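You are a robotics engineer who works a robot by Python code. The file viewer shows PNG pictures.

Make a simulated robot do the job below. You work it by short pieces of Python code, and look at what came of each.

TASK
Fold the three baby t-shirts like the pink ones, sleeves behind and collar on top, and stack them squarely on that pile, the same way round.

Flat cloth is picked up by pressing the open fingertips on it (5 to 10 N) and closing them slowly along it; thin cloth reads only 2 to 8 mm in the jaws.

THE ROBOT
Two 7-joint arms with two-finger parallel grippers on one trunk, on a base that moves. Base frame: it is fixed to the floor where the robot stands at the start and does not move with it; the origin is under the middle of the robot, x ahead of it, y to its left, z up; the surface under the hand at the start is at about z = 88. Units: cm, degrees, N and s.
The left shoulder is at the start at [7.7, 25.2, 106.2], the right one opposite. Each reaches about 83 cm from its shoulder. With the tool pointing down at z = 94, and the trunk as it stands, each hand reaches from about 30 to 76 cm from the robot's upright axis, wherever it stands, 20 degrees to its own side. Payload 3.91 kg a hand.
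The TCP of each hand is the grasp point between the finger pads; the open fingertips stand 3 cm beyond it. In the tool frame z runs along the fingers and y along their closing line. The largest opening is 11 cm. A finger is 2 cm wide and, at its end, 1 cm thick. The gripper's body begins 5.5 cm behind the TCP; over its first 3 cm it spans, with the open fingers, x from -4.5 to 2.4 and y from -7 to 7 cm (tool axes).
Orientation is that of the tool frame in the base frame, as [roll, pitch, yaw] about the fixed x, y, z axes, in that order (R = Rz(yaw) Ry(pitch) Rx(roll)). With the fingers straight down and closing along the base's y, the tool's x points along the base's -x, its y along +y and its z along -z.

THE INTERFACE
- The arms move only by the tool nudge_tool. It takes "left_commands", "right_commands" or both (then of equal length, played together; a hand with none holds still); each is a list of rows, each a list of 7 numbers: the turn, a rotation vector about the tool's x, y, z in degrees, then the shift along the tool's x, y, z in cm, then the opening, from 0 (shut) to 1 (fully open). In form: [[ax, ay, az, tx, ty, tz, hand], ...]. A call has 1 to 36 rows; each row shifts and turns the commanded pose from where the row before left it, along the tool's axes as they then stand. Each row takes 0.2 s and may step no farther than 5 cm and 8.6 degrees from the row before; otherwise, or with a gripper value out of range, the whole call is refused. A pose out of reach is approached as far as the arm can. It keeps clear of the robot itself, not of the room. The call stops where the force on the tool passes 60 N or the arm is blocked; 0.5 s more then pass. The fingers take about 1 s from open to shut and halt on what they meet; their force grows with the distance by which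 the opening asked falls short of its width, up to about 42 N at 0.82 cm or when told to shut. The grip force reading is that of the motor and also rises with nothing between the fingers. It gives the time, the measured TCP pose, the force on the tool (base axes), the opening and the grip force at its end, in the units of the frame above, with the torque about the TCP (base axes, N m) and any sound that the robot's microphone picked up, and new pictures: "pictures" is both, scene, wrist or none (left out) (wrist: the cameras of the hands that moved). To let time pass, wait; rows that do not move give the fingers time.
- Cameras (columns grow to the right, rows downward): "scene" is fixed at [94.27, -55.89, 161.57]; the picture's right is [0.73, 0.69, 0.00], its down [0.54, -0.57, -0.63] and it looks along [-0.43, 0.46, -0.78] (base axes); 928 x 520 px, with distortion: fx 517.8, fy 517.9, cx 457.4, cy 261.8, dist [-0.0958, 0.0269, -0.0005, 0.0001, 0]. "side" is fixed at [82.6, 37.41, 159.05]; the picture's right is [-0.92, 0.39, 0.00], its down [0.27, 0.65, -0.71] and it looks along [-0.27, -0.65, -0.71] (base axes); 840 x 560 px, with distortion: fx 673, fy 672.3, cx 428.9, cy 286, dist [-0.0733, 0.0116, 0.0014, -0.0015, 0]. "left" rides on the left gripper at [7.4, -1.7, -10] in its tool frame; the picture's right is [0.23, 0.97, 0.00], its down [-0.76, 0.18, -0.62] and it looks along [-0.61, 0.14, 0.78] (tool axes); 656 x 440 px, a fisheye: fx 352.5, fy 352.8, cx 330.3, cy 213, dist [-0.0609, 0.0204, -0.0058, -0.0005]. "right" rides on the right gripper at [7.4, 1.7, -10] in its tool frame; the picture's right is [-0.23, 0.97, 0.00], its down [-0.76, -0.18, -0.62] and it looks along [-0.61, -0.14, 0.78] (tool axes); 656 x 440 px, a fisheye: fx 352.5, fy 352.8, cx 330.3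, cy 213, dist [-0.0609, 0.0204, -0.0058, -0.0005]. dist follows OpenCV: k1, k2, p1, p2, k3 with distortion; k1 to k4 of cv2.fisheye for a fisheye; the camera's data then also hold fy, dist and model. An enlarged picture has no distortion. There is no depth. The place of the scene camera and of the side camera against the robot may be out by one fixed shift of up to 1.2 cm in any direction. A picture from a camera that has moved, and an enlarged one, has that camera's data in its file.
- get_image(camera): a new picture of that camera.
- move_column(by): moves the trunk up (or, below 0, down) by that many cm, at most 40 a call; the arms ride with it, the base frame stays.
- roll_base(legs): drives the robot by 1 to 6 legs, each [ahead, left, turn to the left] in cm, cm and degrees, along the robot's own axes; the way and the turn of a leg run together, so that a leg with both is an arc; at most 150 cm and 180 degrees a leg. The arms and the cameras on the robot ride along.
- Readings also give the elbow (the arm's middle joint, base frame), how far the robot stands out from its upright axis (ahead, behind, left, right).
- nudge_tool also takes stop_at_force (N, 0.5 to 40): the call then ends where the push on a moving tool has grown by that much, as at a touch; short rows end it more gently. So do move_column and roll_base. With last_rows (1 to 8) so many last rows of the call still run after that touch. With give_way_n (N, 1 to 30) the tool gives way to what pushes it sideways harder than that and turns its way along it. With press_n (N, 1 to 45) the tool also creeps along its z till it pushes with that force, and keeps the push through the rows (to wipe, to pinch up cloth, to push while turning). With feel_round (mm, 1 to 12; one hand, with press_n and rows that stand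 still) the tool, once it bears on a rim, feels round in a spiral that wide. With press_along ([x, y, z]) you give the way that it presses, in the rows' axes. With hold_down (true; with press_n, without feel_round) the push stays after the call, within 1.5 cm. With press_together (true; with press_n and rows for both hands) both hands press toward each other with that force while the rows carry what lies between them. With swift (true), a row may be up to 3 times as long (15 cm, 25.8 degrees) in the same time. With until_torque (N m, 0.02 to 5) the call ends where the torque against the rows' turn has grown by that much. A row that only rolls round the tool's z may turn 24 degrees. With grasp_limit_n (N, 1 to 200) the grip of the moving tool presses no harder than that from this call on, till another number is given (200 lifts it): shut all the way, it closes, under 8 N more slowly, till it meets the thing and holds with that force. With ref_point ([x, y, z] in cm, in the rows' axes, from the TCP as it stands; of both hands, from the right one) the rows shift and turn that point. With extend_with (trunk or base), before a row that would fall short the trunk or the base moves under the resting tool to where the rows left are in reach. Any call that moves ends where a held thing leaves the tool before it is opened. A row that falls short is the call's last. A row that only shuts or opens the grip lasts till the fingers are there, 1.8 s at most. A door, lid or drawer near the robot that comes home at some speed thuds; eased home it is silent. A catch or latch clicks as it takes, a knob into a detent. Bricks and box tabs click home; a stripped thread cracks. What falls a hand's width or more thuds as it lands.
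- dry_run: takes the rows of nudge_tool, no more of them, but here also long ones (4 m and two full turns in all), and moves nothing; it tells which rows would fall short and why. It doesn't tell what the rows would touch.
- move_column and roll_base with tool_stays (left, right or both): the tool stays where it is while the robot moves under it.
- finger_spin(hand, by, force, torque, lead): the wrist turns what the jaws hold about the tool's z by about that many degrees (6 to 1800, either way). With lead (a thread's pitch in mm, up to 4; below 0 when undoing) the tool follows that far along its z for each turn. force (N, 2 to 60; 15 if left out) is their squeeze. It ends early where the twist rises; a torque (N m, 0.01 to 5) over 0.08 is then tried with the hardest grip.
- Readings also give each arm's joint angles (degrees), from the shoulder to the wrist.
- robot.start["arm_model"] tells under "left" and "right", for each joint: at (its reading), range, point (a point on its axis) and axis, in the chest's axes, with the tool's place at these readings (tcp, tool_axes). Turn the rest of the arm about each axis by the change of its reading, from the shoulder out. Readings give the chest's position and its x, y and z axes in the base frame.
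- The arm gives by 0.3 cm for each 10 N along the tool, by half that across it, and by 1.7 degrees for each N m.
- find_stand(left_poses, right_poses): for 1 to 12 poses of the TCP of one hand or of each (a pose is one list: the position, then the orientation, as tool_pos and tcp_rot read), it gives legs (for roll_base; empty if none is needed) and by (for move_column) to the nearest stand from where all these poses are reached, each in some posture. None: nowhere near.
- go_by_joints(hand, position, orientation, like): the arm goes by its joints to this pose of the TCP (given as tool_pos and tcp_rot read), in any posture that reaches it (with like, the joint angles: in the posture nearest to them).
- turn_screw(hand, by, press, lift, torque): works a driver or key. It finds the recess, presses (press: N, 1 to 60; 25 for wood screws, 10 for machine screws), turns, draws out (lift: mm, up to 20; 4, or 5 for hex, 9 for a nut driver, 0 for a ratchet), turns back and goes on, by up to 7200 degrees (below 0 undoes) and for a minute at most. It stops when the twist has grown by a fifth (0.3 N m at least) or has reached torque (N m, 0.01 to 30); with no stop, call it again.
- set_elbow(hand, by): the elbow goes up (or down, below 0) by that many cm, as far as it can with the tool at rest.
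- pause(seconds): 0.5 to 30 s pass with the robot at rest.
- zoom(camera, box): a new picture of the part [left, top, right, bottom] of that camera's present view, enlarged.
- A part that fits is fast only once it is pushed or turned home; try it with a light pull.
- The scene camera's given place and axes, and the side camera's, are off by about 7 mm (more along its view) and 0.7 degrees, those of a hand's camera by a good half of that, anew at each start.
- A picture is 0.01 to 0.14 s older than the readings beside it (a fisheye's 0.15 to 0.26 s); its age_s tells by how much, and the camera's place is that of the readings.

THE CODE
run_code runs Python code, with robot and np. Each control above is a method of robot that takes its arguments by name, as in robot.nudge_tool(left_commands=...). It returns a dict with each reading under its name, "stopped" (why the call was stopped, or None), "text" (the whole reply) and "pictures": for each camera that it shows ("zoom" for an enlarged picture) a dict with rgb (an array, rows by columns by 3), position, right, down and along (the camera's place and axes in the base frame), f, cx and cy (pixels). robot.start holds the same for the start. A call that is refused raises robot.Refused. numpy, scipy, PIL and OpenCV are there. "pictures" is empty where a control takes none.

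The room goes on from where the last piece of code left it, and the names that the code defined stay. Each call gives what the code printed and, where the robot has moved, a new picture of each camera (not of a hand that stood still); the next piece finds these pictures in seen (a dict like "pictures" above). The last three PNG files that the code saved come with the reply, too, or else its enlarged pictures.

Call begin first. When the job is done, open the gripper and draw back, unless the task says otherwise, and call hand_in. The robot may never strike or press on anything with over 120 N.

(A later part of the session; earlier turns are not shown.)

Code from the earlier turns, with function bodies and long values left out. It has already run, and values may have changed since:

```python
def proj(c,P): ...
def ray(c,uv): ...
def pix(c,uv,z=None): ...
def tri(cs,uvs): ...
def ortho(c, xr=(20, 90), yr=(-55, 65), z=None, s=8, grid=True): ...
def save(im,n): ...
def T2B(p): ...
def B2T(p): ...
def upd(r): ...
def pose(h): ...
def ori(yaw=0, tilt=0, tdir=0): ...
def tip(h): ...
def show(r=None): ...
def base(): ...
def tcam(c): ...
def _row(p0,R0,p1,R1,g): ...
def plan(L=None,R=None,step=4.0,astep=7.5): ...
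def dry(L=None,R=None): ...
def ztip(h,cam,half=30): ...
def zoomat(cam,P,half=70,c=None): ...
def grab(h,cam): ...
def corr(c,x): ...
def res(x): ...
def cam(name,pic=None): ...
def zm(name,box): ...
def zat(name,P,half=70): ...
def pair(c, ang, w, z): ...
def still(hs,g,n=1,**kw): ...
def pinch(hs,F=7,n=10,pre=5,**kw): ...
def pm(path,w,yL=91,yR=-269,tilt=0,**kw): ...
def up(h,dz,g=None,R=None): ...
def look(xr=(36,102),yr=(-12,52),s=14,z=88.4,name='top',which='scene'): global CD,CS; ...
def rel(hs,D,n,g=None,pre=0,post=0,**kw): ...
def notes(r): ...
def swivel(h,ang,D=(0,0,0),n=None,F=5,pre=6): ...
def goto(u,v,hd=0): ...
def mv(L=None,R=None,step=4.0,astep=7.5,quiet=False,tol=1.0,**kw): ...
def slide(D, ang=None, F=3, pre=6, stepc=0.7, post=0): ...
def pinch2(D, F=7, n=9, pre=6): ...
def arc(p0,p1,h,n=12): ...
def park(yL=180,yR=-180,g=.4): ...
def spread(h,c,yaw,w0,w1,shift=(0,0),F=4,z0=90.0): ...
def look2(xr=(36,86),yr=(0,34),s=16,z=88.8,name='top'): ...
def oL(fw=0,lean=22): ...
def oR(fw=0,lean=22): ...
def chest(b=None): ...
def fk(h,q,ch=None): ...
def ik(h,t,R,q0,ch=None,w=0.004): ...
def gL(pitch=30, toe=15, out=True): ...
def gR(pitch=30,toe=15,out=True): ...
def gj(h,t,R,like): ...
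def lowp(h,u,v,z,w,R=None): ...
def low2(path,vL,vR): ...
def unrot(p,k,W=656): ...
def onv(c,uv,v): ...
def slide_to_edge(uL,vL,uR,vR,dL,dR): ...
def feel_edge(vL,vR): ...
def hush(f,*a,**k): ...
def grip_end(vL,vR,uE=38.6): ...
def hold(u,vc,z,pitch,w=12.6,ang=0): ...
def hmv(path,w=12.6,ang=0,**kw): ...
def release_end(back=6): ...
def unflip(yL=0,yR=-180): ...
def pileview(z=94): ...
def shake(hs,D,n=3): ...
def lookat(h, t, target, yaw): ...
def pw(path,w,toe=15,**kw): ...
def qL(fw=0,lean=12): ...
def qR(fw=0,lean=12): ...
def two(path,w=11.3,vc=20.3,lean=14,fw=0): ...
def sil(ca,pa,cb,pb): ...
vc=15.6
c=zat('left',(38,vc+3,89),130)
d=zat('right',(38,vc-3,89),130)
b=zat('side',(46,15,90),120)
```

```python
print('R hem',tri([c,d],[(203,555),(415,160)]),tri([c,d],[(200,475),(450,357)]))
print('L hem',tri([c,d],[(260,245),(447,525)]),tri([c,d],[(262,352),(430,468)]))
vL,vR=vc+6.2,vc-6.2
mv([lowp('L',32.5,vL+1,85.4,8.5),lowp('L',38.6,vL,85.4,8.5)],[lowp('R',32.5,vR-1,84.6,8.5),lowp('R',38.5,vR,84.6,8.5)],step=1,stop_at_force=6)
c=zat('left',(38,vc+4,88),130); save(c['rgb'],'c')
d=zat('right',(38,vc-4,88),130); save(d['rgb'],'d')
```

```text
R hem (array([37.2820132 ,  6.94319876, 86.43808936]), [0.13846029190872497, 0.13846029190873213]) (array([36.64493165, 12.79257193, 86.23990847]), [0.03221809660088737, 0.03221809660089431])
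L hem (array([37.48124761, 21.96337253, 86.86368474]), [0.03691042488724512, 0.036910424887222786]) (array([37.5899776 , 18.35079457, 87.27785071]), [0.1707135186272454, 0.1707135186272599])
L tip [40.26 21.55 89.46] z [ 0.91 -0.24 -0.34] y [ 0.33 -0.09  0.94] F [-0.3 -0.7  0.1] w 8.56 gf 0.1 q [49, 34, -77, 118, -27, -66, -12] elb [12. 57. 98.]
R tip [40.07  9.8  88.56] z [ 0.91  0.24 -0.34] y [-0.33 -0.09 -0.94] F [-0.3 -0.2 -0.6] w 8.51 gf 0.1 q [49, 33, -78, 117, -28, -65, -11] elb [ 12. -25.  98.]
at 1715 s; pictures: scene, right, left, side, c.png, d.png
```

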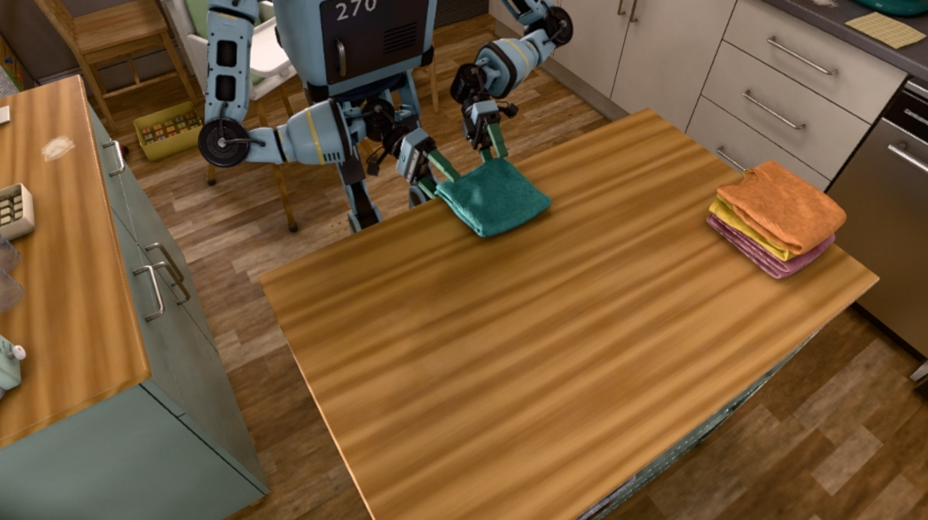

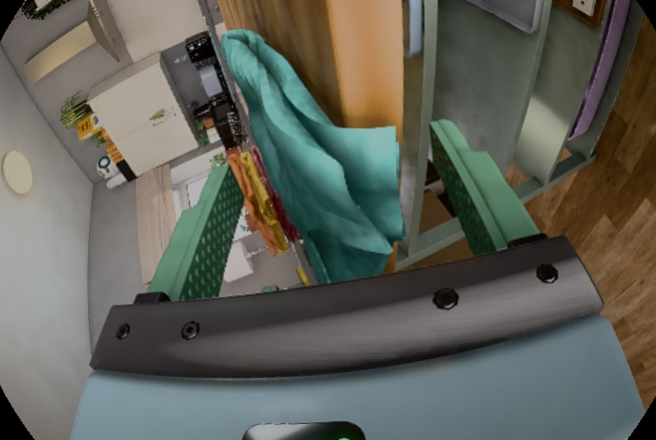

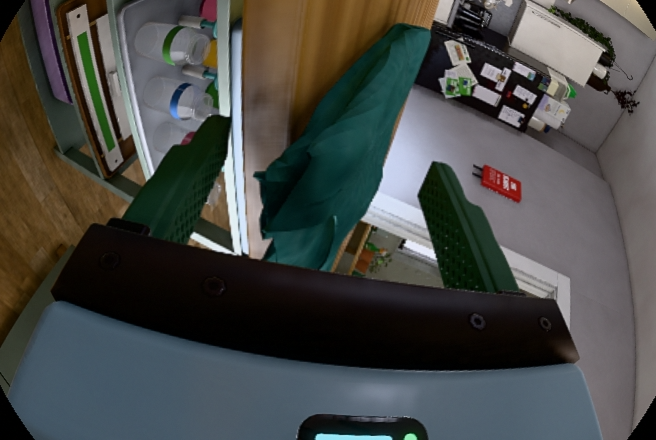

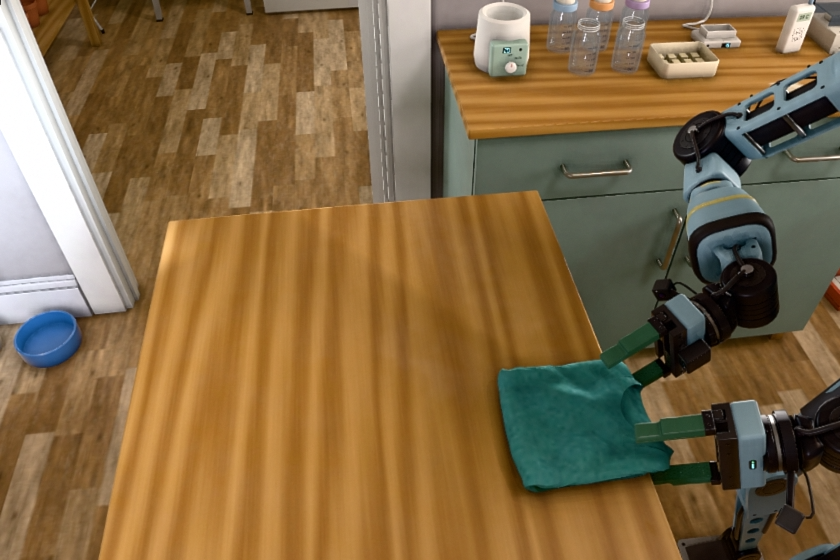

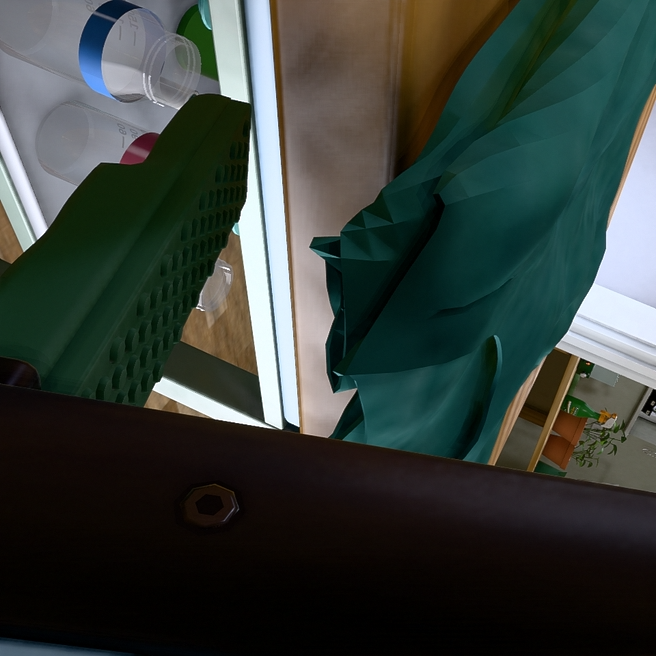

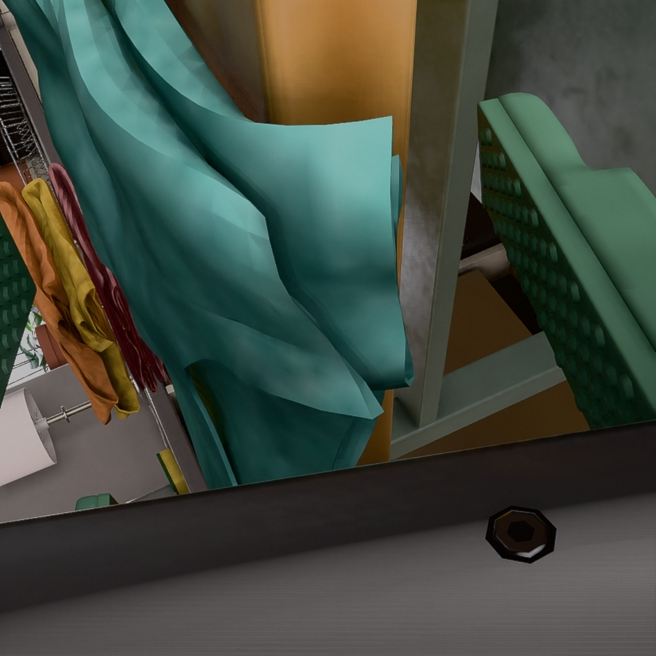

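```python
mv(*low2([(38.6,86.6,7.8),(38.3,88.2,7),(38.4,89.1,6)],vL,vR),step=.4,stop_at_force=6)
mv(*low2([(38.8,89.5,5.5),(39.5,89.6,5)],vL,vR),step=.4,quiet=True)
c=zat('left',(38,vc+5,90),130); save(c['rgb'],'c')
d=zat('right',(38,vc-5,90),130); save(d['rgb'],'d')
```

```text
L tip [39.26 21.66 91.92] z [ 0.91 -0.24 -0.35] y [ 0.34 -0.09  0.94] F [-0.6  0.   0.4] w 5.99 gf 0.0 q [51, 34, -77, 123, -25, -70, -14] elb [13. 57. 98.]
R tip [39.44  9.71 91.93] z [ 0.91  0.24 -0.34] y [-0.33 -0.09 -0.94] F [-0.  -0.3  0.2] w 6.01 gf 0.0 q [52, 34, -78, 123, -24, -70, -14] elb [ 13. -26.  99.]
at 1719 s; pictures: scene, right, left, side, c.png, d.png
```

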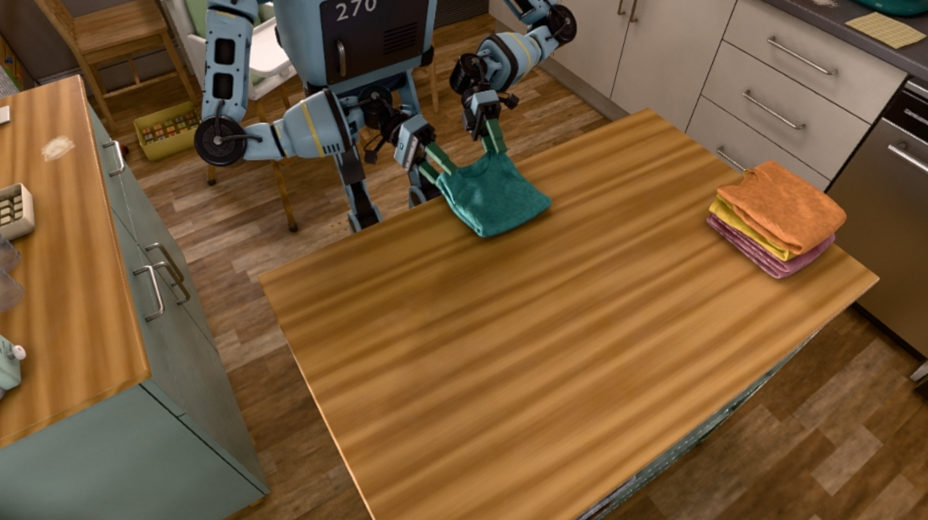

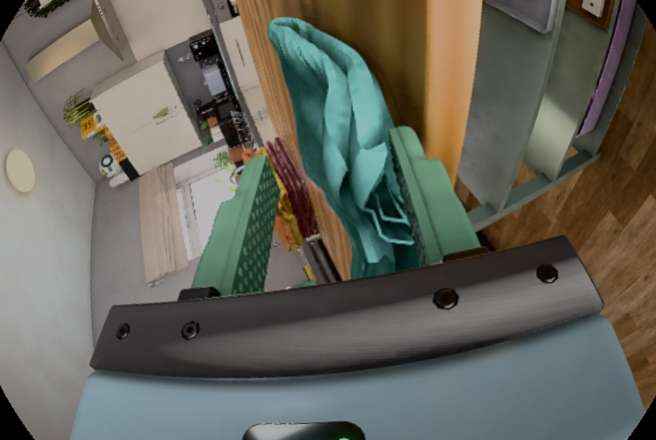

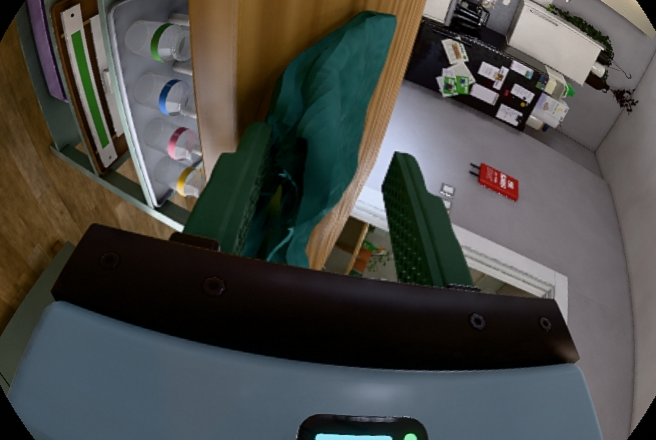

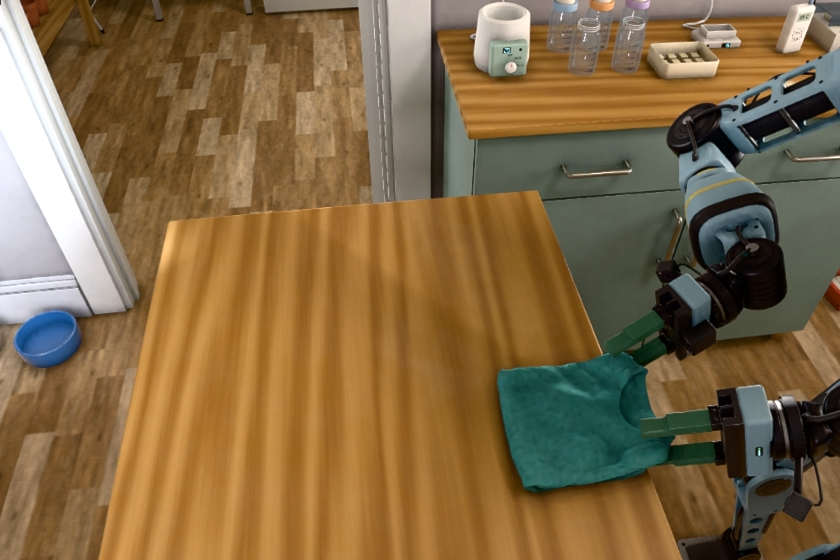

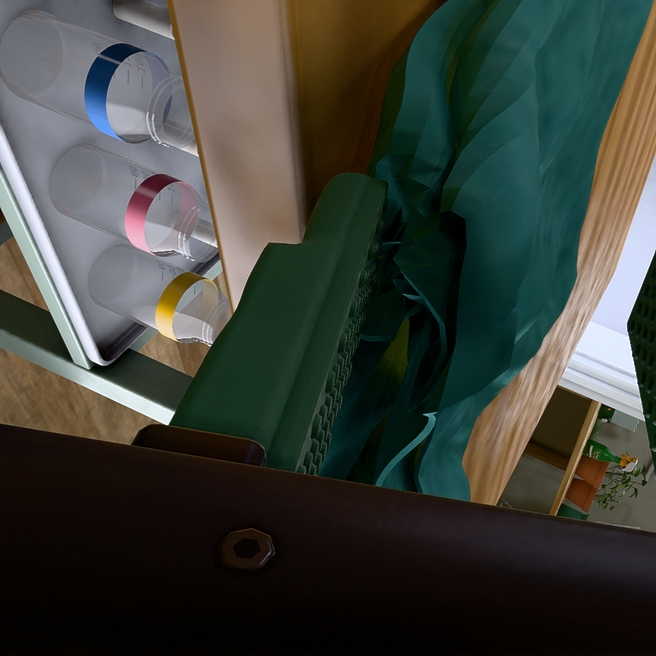

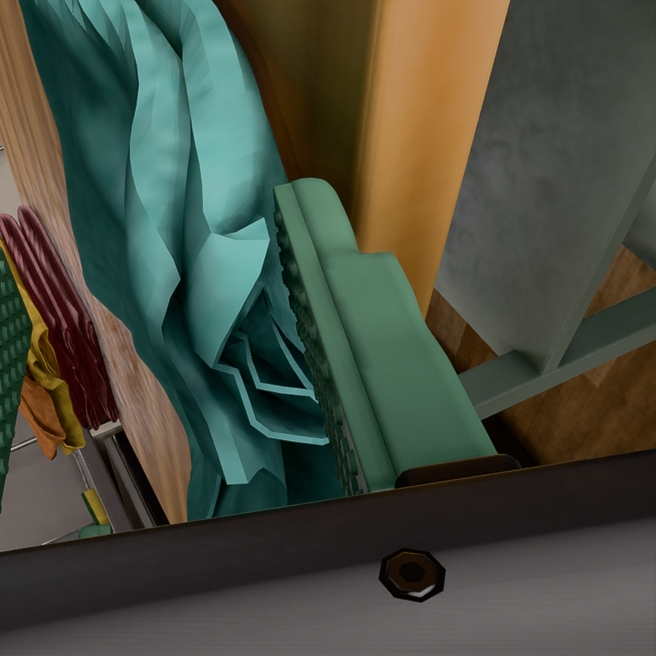

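```python
mv(*low2([(38.2,89.5,5)],vL,vR),step=.3,quiet=True)
c=zat('left',(38,vc+5,90),110); save(c['rgb'],'c')
d=zat('right',(38,vc-5,90),110); save(d['rgb'],'d')
b=zat('side',(40,15,90),70); save(b['rgb'],'b')
```

```text
at 1721 s; pictures: scene, right, left, side, c.png, d.png, b.png
```

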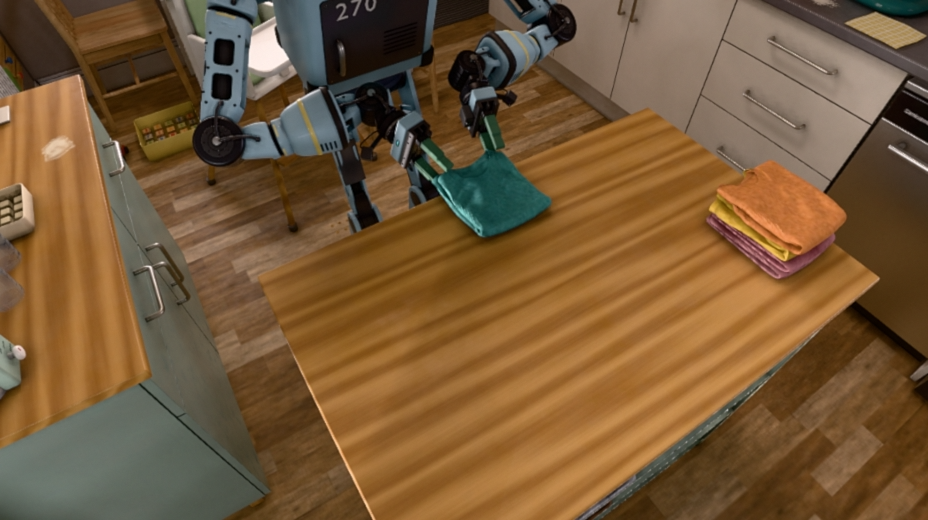

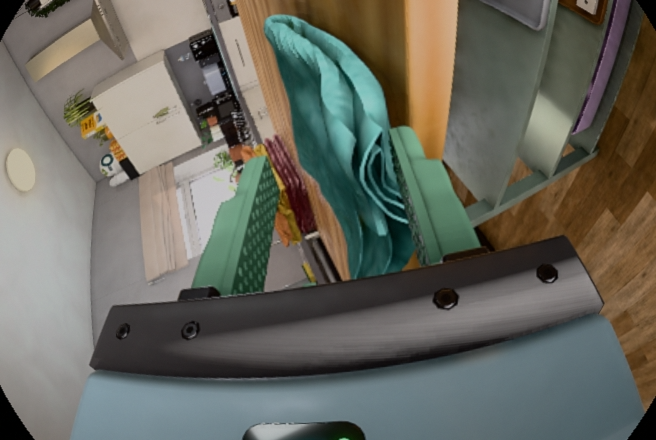

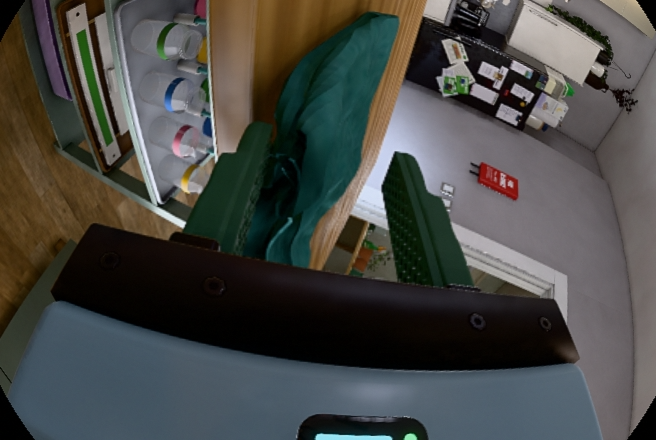

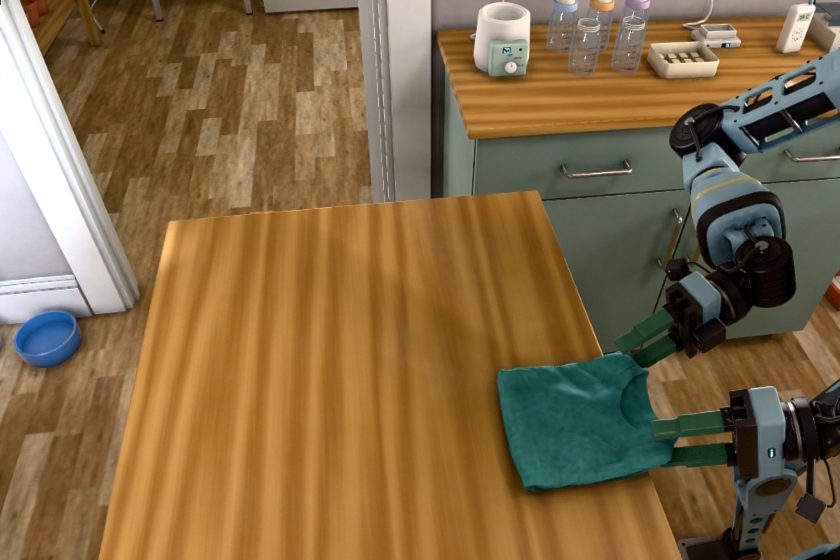

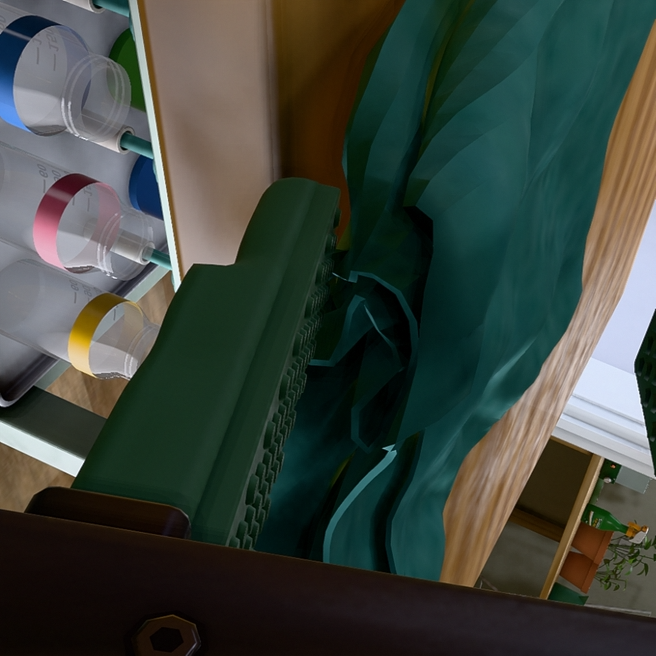

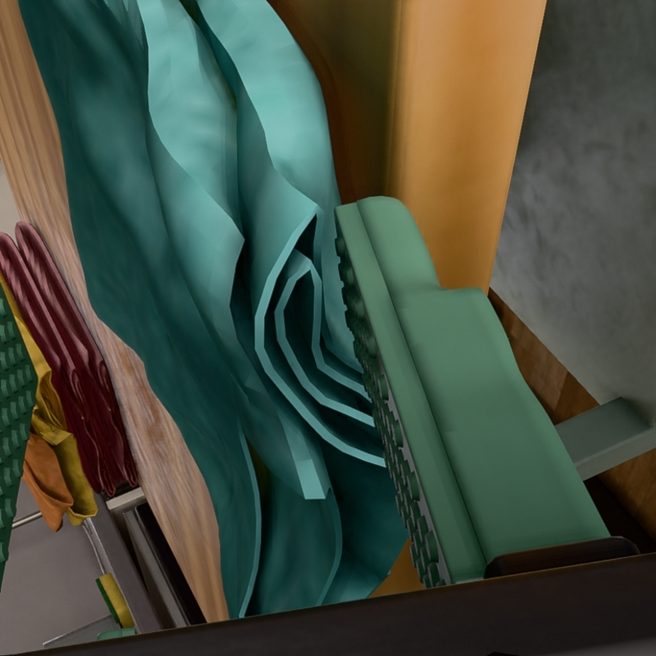

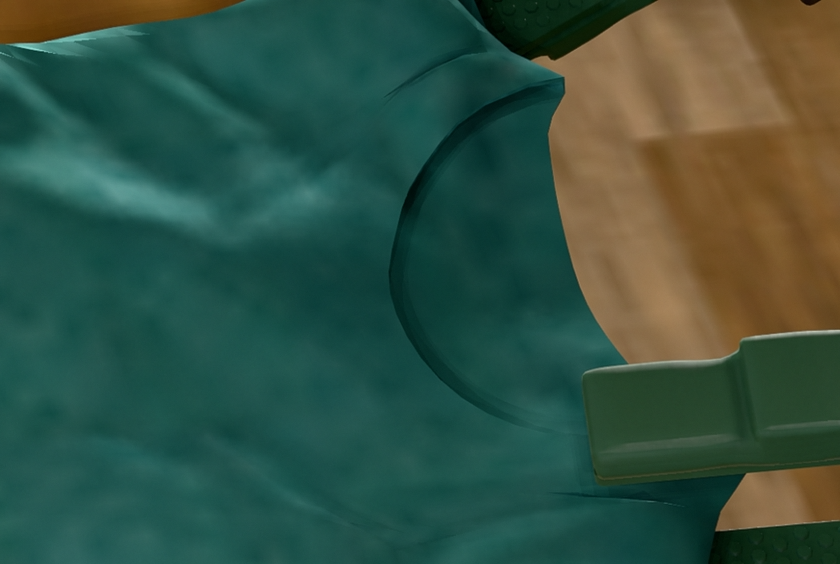

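```python
mv(*low2([(38.6,89.25,4.5),(38.6,89.55,4.5),(39.1,89.35,4),(39.1,89.6,3.2)],vL,vR),step=.4,quiet=True)
d0=zat('right',(38,vc-5,90),110); save(d0['rgb'],'a')
mv(*low2([(39.3,89.5,1.2),(39.4,89.7,0)],vL,vR),step=.3,quiet=True); still('LR',0,n=4); show()
c=zat('left',(38,vc+5,90),110); save(c['rgb'],'c')
d=zat('right',(38,vc-5,90),110); save(d['rgb'],'d')
```

```text
L tip [39.36 21.62 89.67] z [ 0.91 -0.24 -0.35] y [ 0.33 -0.09  0.94] F [-1.4  0.4  0.2] w 0.65 gf 7.2 q [49, 34, -77, 120, -27, -67, -13] elb [12. 57. 98.]
R tip [39.4   9.49 89.57] z [ 0.91  0.24 -0.34] y [-0.33 -0.09 -0.94] F [-0.2 -0.9  0.6] w 0.73 gf 9.2 q [50, 34, -78, 119, -27, -67, -12] elb [ 12. -26.  98.]
at 1725 s; pictures: scene, right, left, side, a.png, c.png, d.png
```

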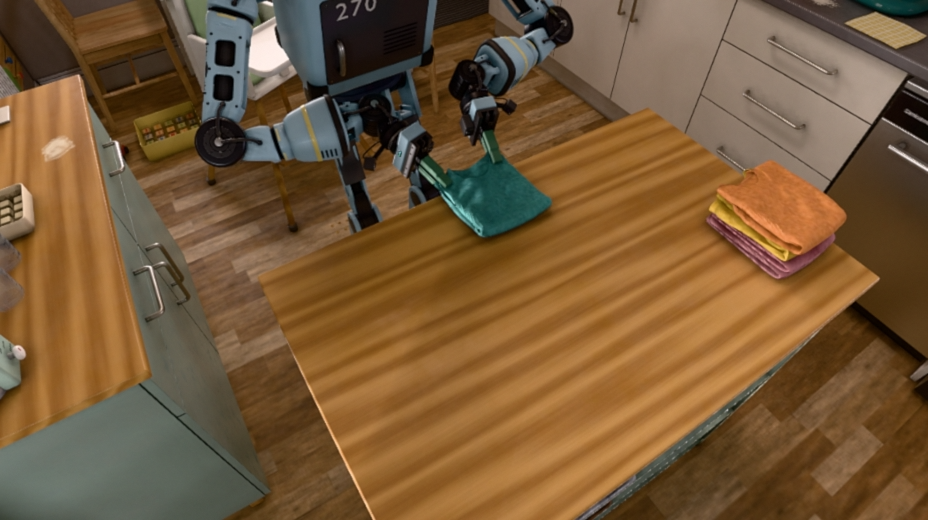

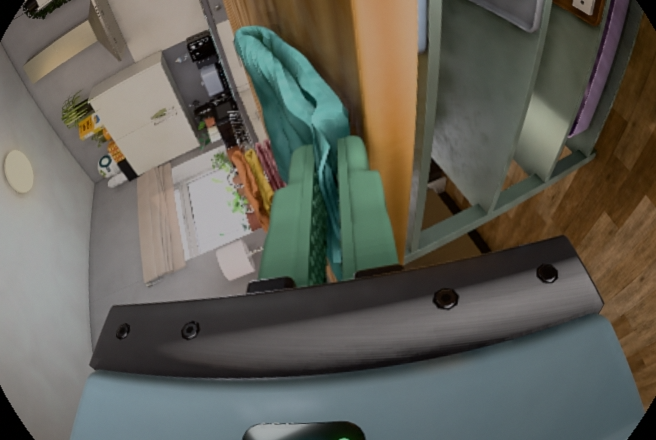

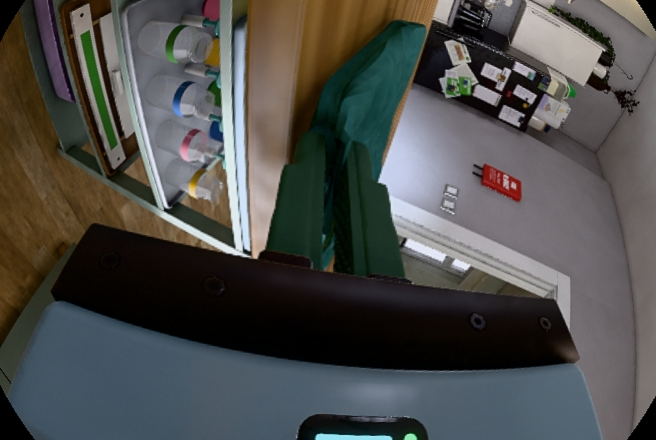

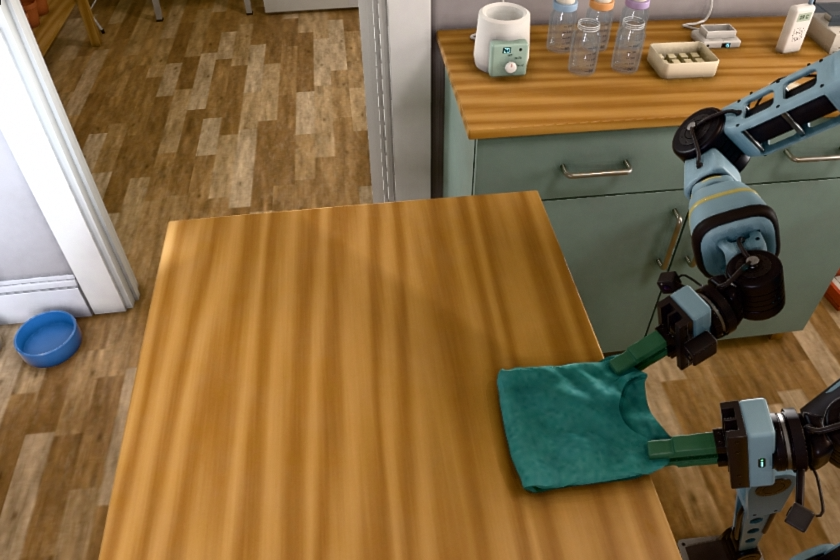

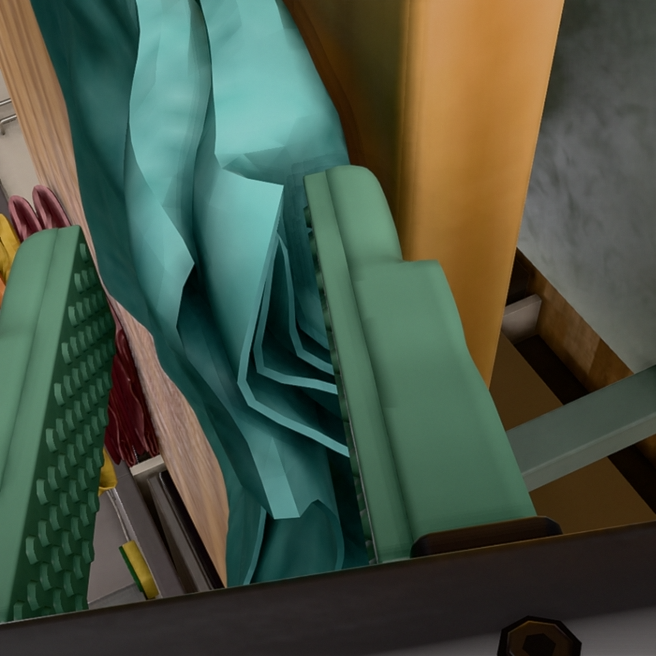

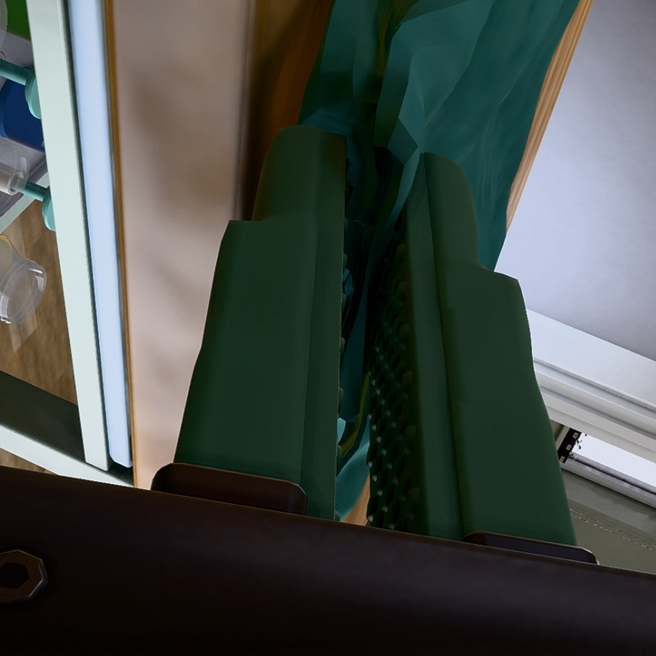

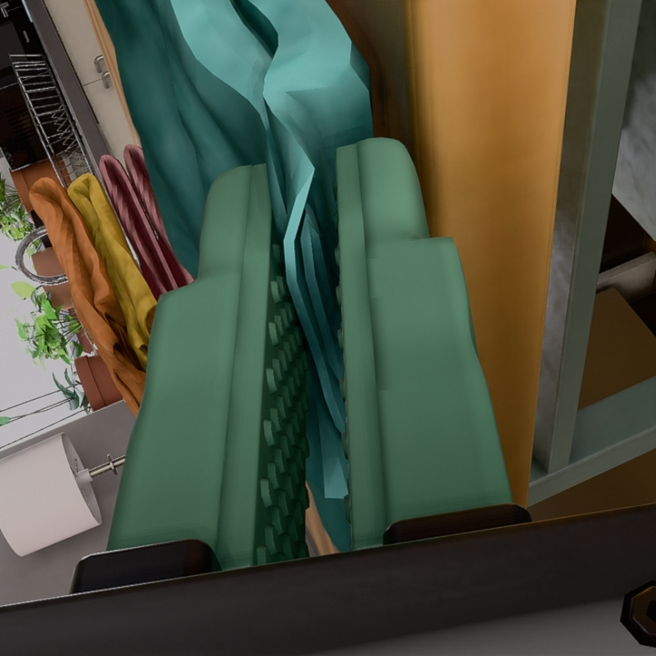

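```python
rel('LR',(1.5,0,4),5)
W=12.1
hmv([(46,vc,102,28),(50,vc,108,35),(56,vc,114,25)],w=W,step=1.2)
upd(robot.pause(seconds=1))
a=zat('scene',(58,vc,107),110); save(a['rgb'],'a')
b=zat('side',(58,vc,107),150); save(b['rgb'],'b')
```

```text
L tip [41.04 21.77 93.61] z [ 0.91 -0.24 -0.35] y [ 0.33 -0.09  0.94] F [ 0.  -0.5 -0.5] w 0.64 gf 7.6 q [54, 34, -76, 123, -20, -70, -16] elb [ 14.  57. 100.]
R tip [40.94  9.55 93.61] z [ 0.91  0.24 -0.35] y [-0.33 -0.09 -0.94] F [-0.7 -0.1 -1.4] w 0.73 gf 9.6 q [54, 34, -76, 123, -20, -70, -16] elb [ 14. -26. 100.]
L tip [ 55.61  21.57 114.2 ] z [ 0.88 -0.23 -0.42] y [ 0.41 -0.11  0.91] F [-0.5 -0.4 -0.2] w 0.64 gf 7.3 q [83, 26, -59, 106, 22, -74, -38] elb [ 25.  53. 112.]
R tip [ 56.04   9.42 114.  ] z [ 0.87  0.24 -0.42] y [-0.41 -0.11 -0.91] F [-0.2  0.1 -1. ] w 0.73 gf 9.0 q [84, 25, -60, 105, 23, -72, -38] elb [ 25. -22. 112.]
at 1733 s; pictures: scene, right, left, side, a.png, b.png
```

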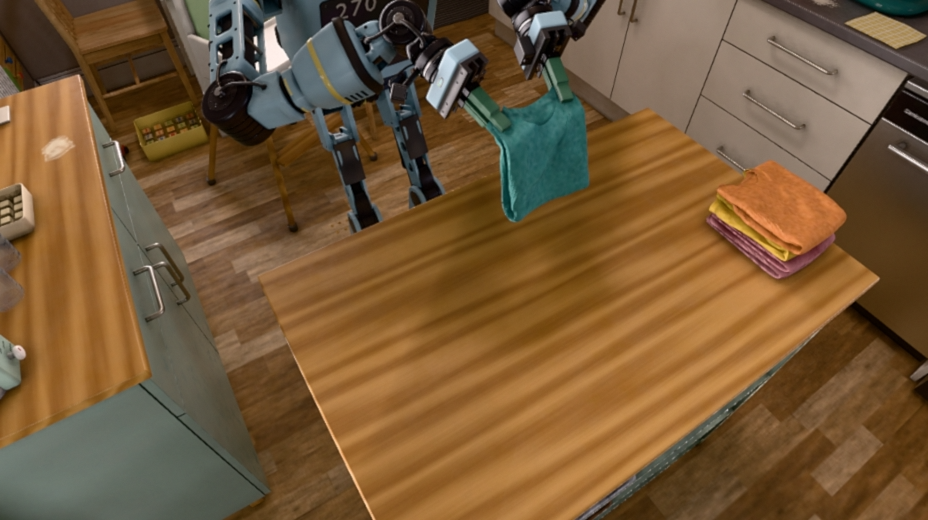

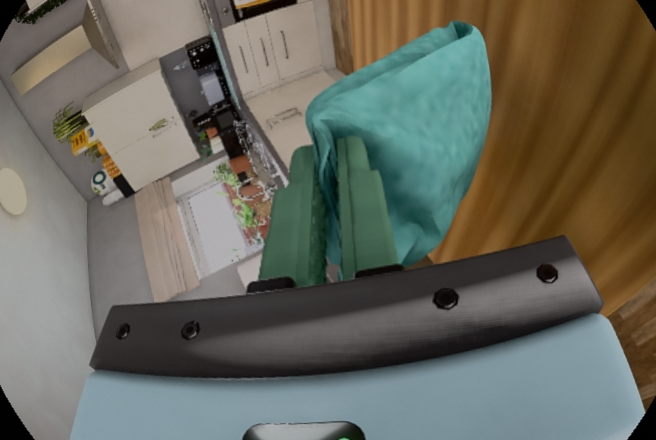

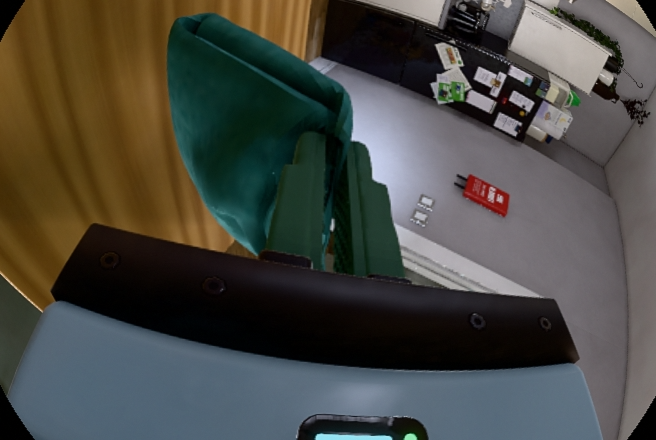

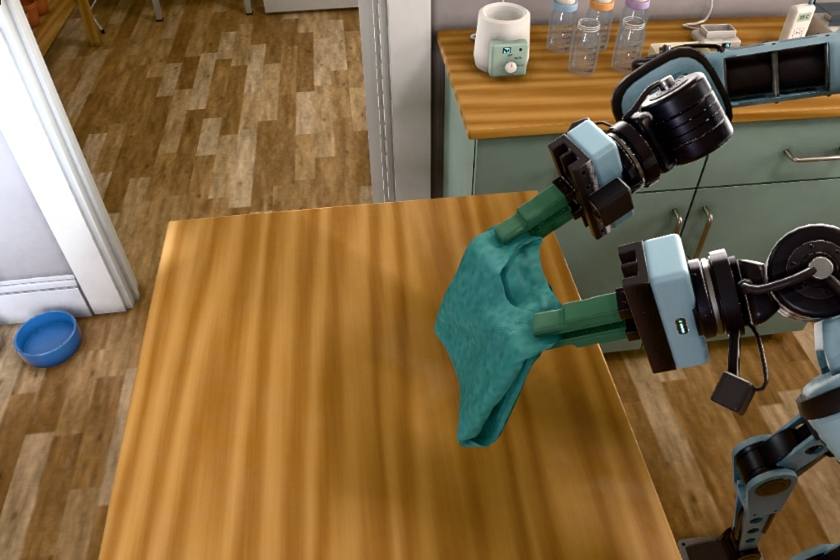

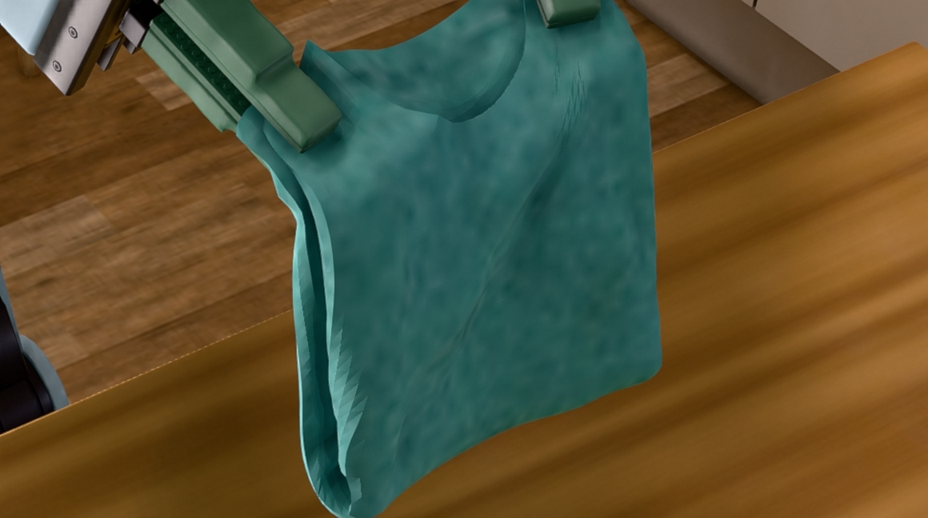

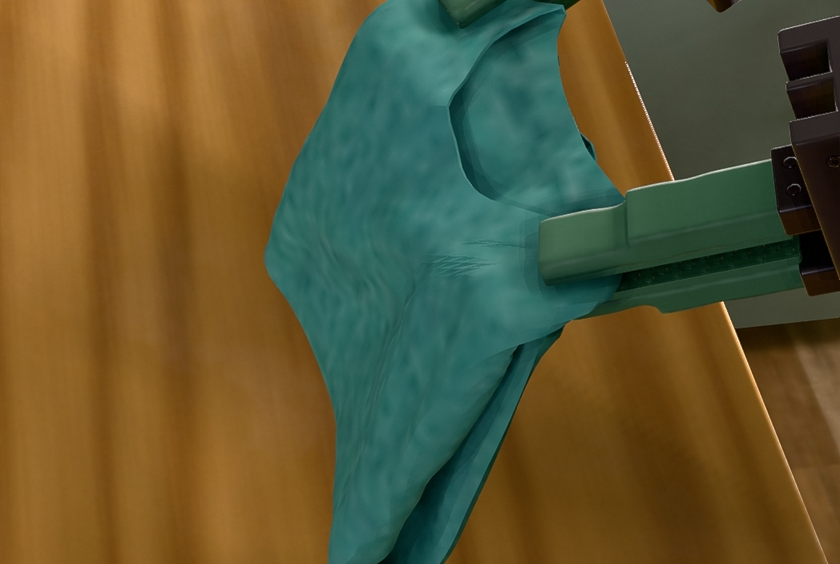

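```python
sc,sd=cam('scene'),cam('side')
print('R end',tri([sc,sd],[(515,221),(436,329)])); print('L end',tri([sc,sd],[(589,184),(462,444)]))
print(tip('L'),tip('R'))
goto(-2,56); goto(16,56.2)
show()
a=zat('scene',(80,56,100),110); save(a['rgb'],'a')
```

```text
R end (array([ 62.0593972 ,   8.14228399, 100.52368673]), [0.19190190815564456, 0.1919019081556439])
L end (array([ 62.09520468,  23.76994322, 101.03346211]), [0.06706110996142982, 0.06706110996143148])
[ 55.58850422  21.57243841 114.19164567] [ 56.02263792   9.42793497 114.00214715]
base(T) [-2.1 55.9] head -0.3 chest [ -0.9  56.1 122.7] [0.9277, -0.249, -0.2781] trunk [-47.5, 3.9] out [64.9, 28.0, 44.6, 44.2]
base(T) [15.9 56.3] head -0.5 chest [ 17.1  56.2 122.6] [0.9279, -0.249, -0.2776] trunk [-47.5, 3.9] out [64.9, 28.0, 44.6, 44.2]
L tip [ 79.53  62.03 114.17] z [ 0.88 -0.24 -0.42] y [ 0.4  -0.11  0.91] F [ 0.4  0.1 -0.5] w 0.64 gf 7.3 q [83, 26, -59, 106, 22, -74, -38] elb [ 48.  93. 111.]
R tip [ 79.79  49.85 113.89] z [ 0.88  0.23 -0.42] y [-0.41 -0.11 -0.91] F [-0.4  0.3 -0.9] w 0.73 gf 8.7 q [84, 25, -60, 105, 23, -72, -38] elb [ 48.  19. 112.]
at 1741 s; pictures: scene, right, left, side, a.png
```

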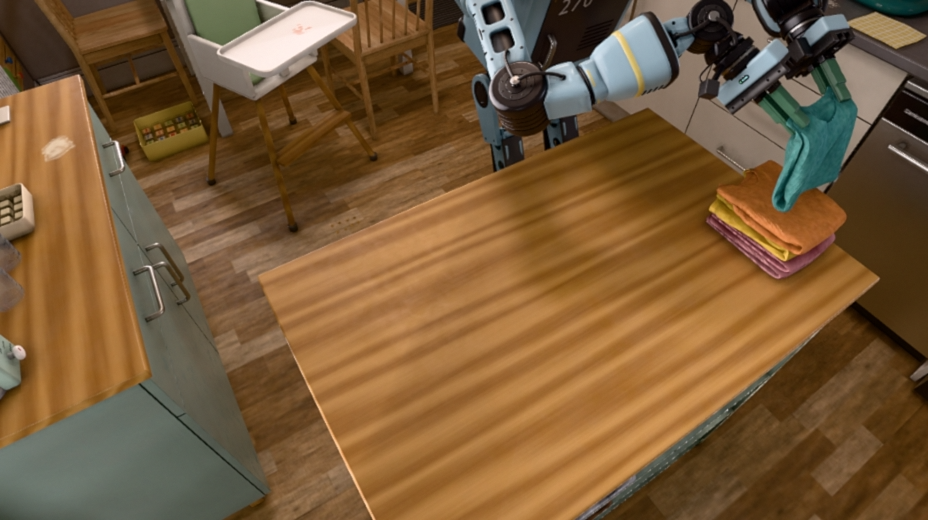

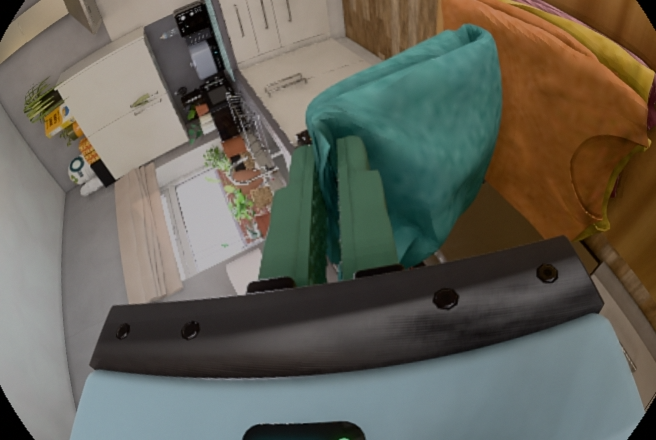

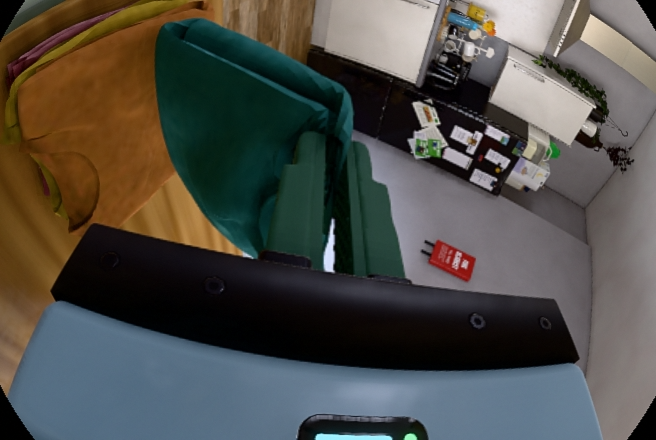

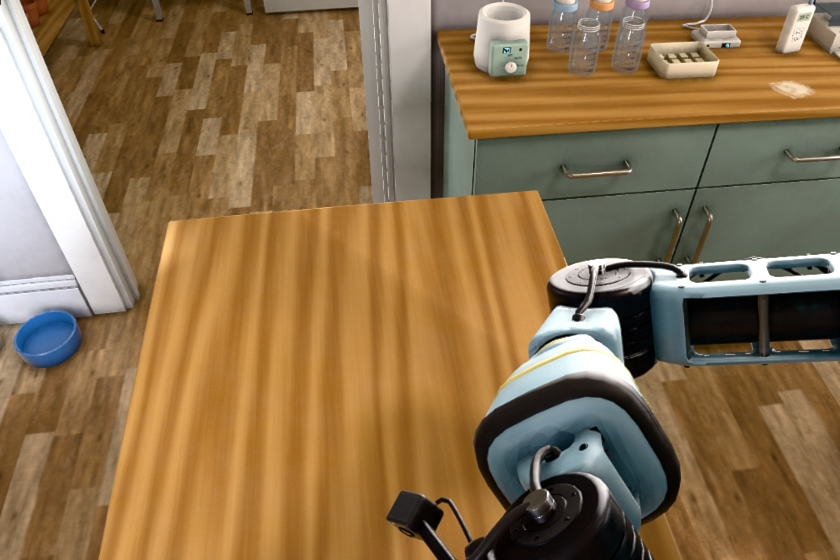

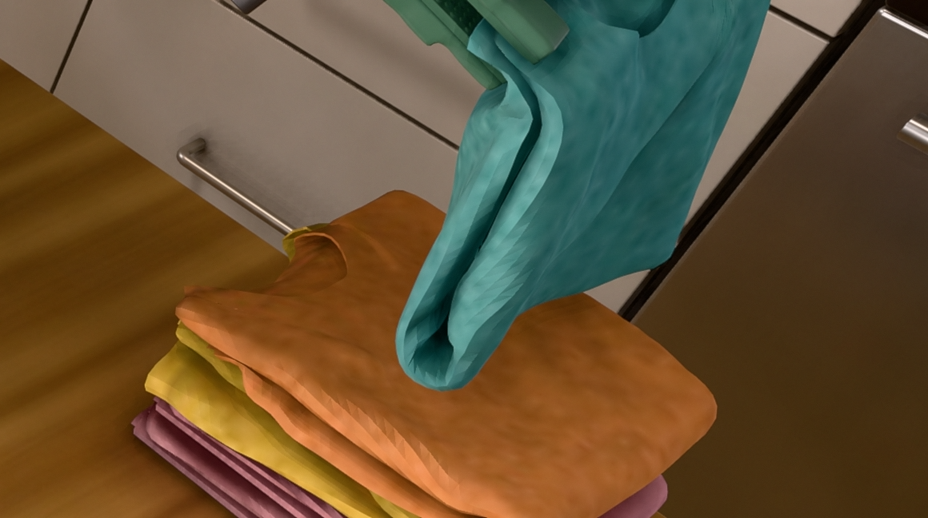

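```python
hmv([(86.0,55.5,113.6,22),(85.4,55.5,111.2,22)],w=W,step=.8)
upd(robot.pause(seconds=.8))
a=zat('scene',(86,56,99),75); save(a['rgb'],'a')
c=zat('left',(88,62,98),170); save(c['rgb'],'c')
d=zat('right',(88,50,98),170); save(d['rgb'],'d')
```

```text
L tip [ 85.37  61.6  111.21] z [ 0.89 -0.24 -0.38] y [ 0.37 -0.1   0.93] F [-0.6  0.5 -0.6] w 0.64 gf 7.4 q [82, 22, -60, 92, 18, -61, -40] elb [ 49.  91. 110.]
R tip [ 85.42  49.58 111.31] z [ 0.89  0.24 -0.38] y [-0.37 -0.1  -0.93] F [-1. -1.  0.] w 0.73 gf 8.8 q [82, 23, -61, 92, 19, -60, -40] elb [ 49.  20. 111.]
at 1746 s; pictures: scene, right, left, side, a.png, c.png, d.png
```

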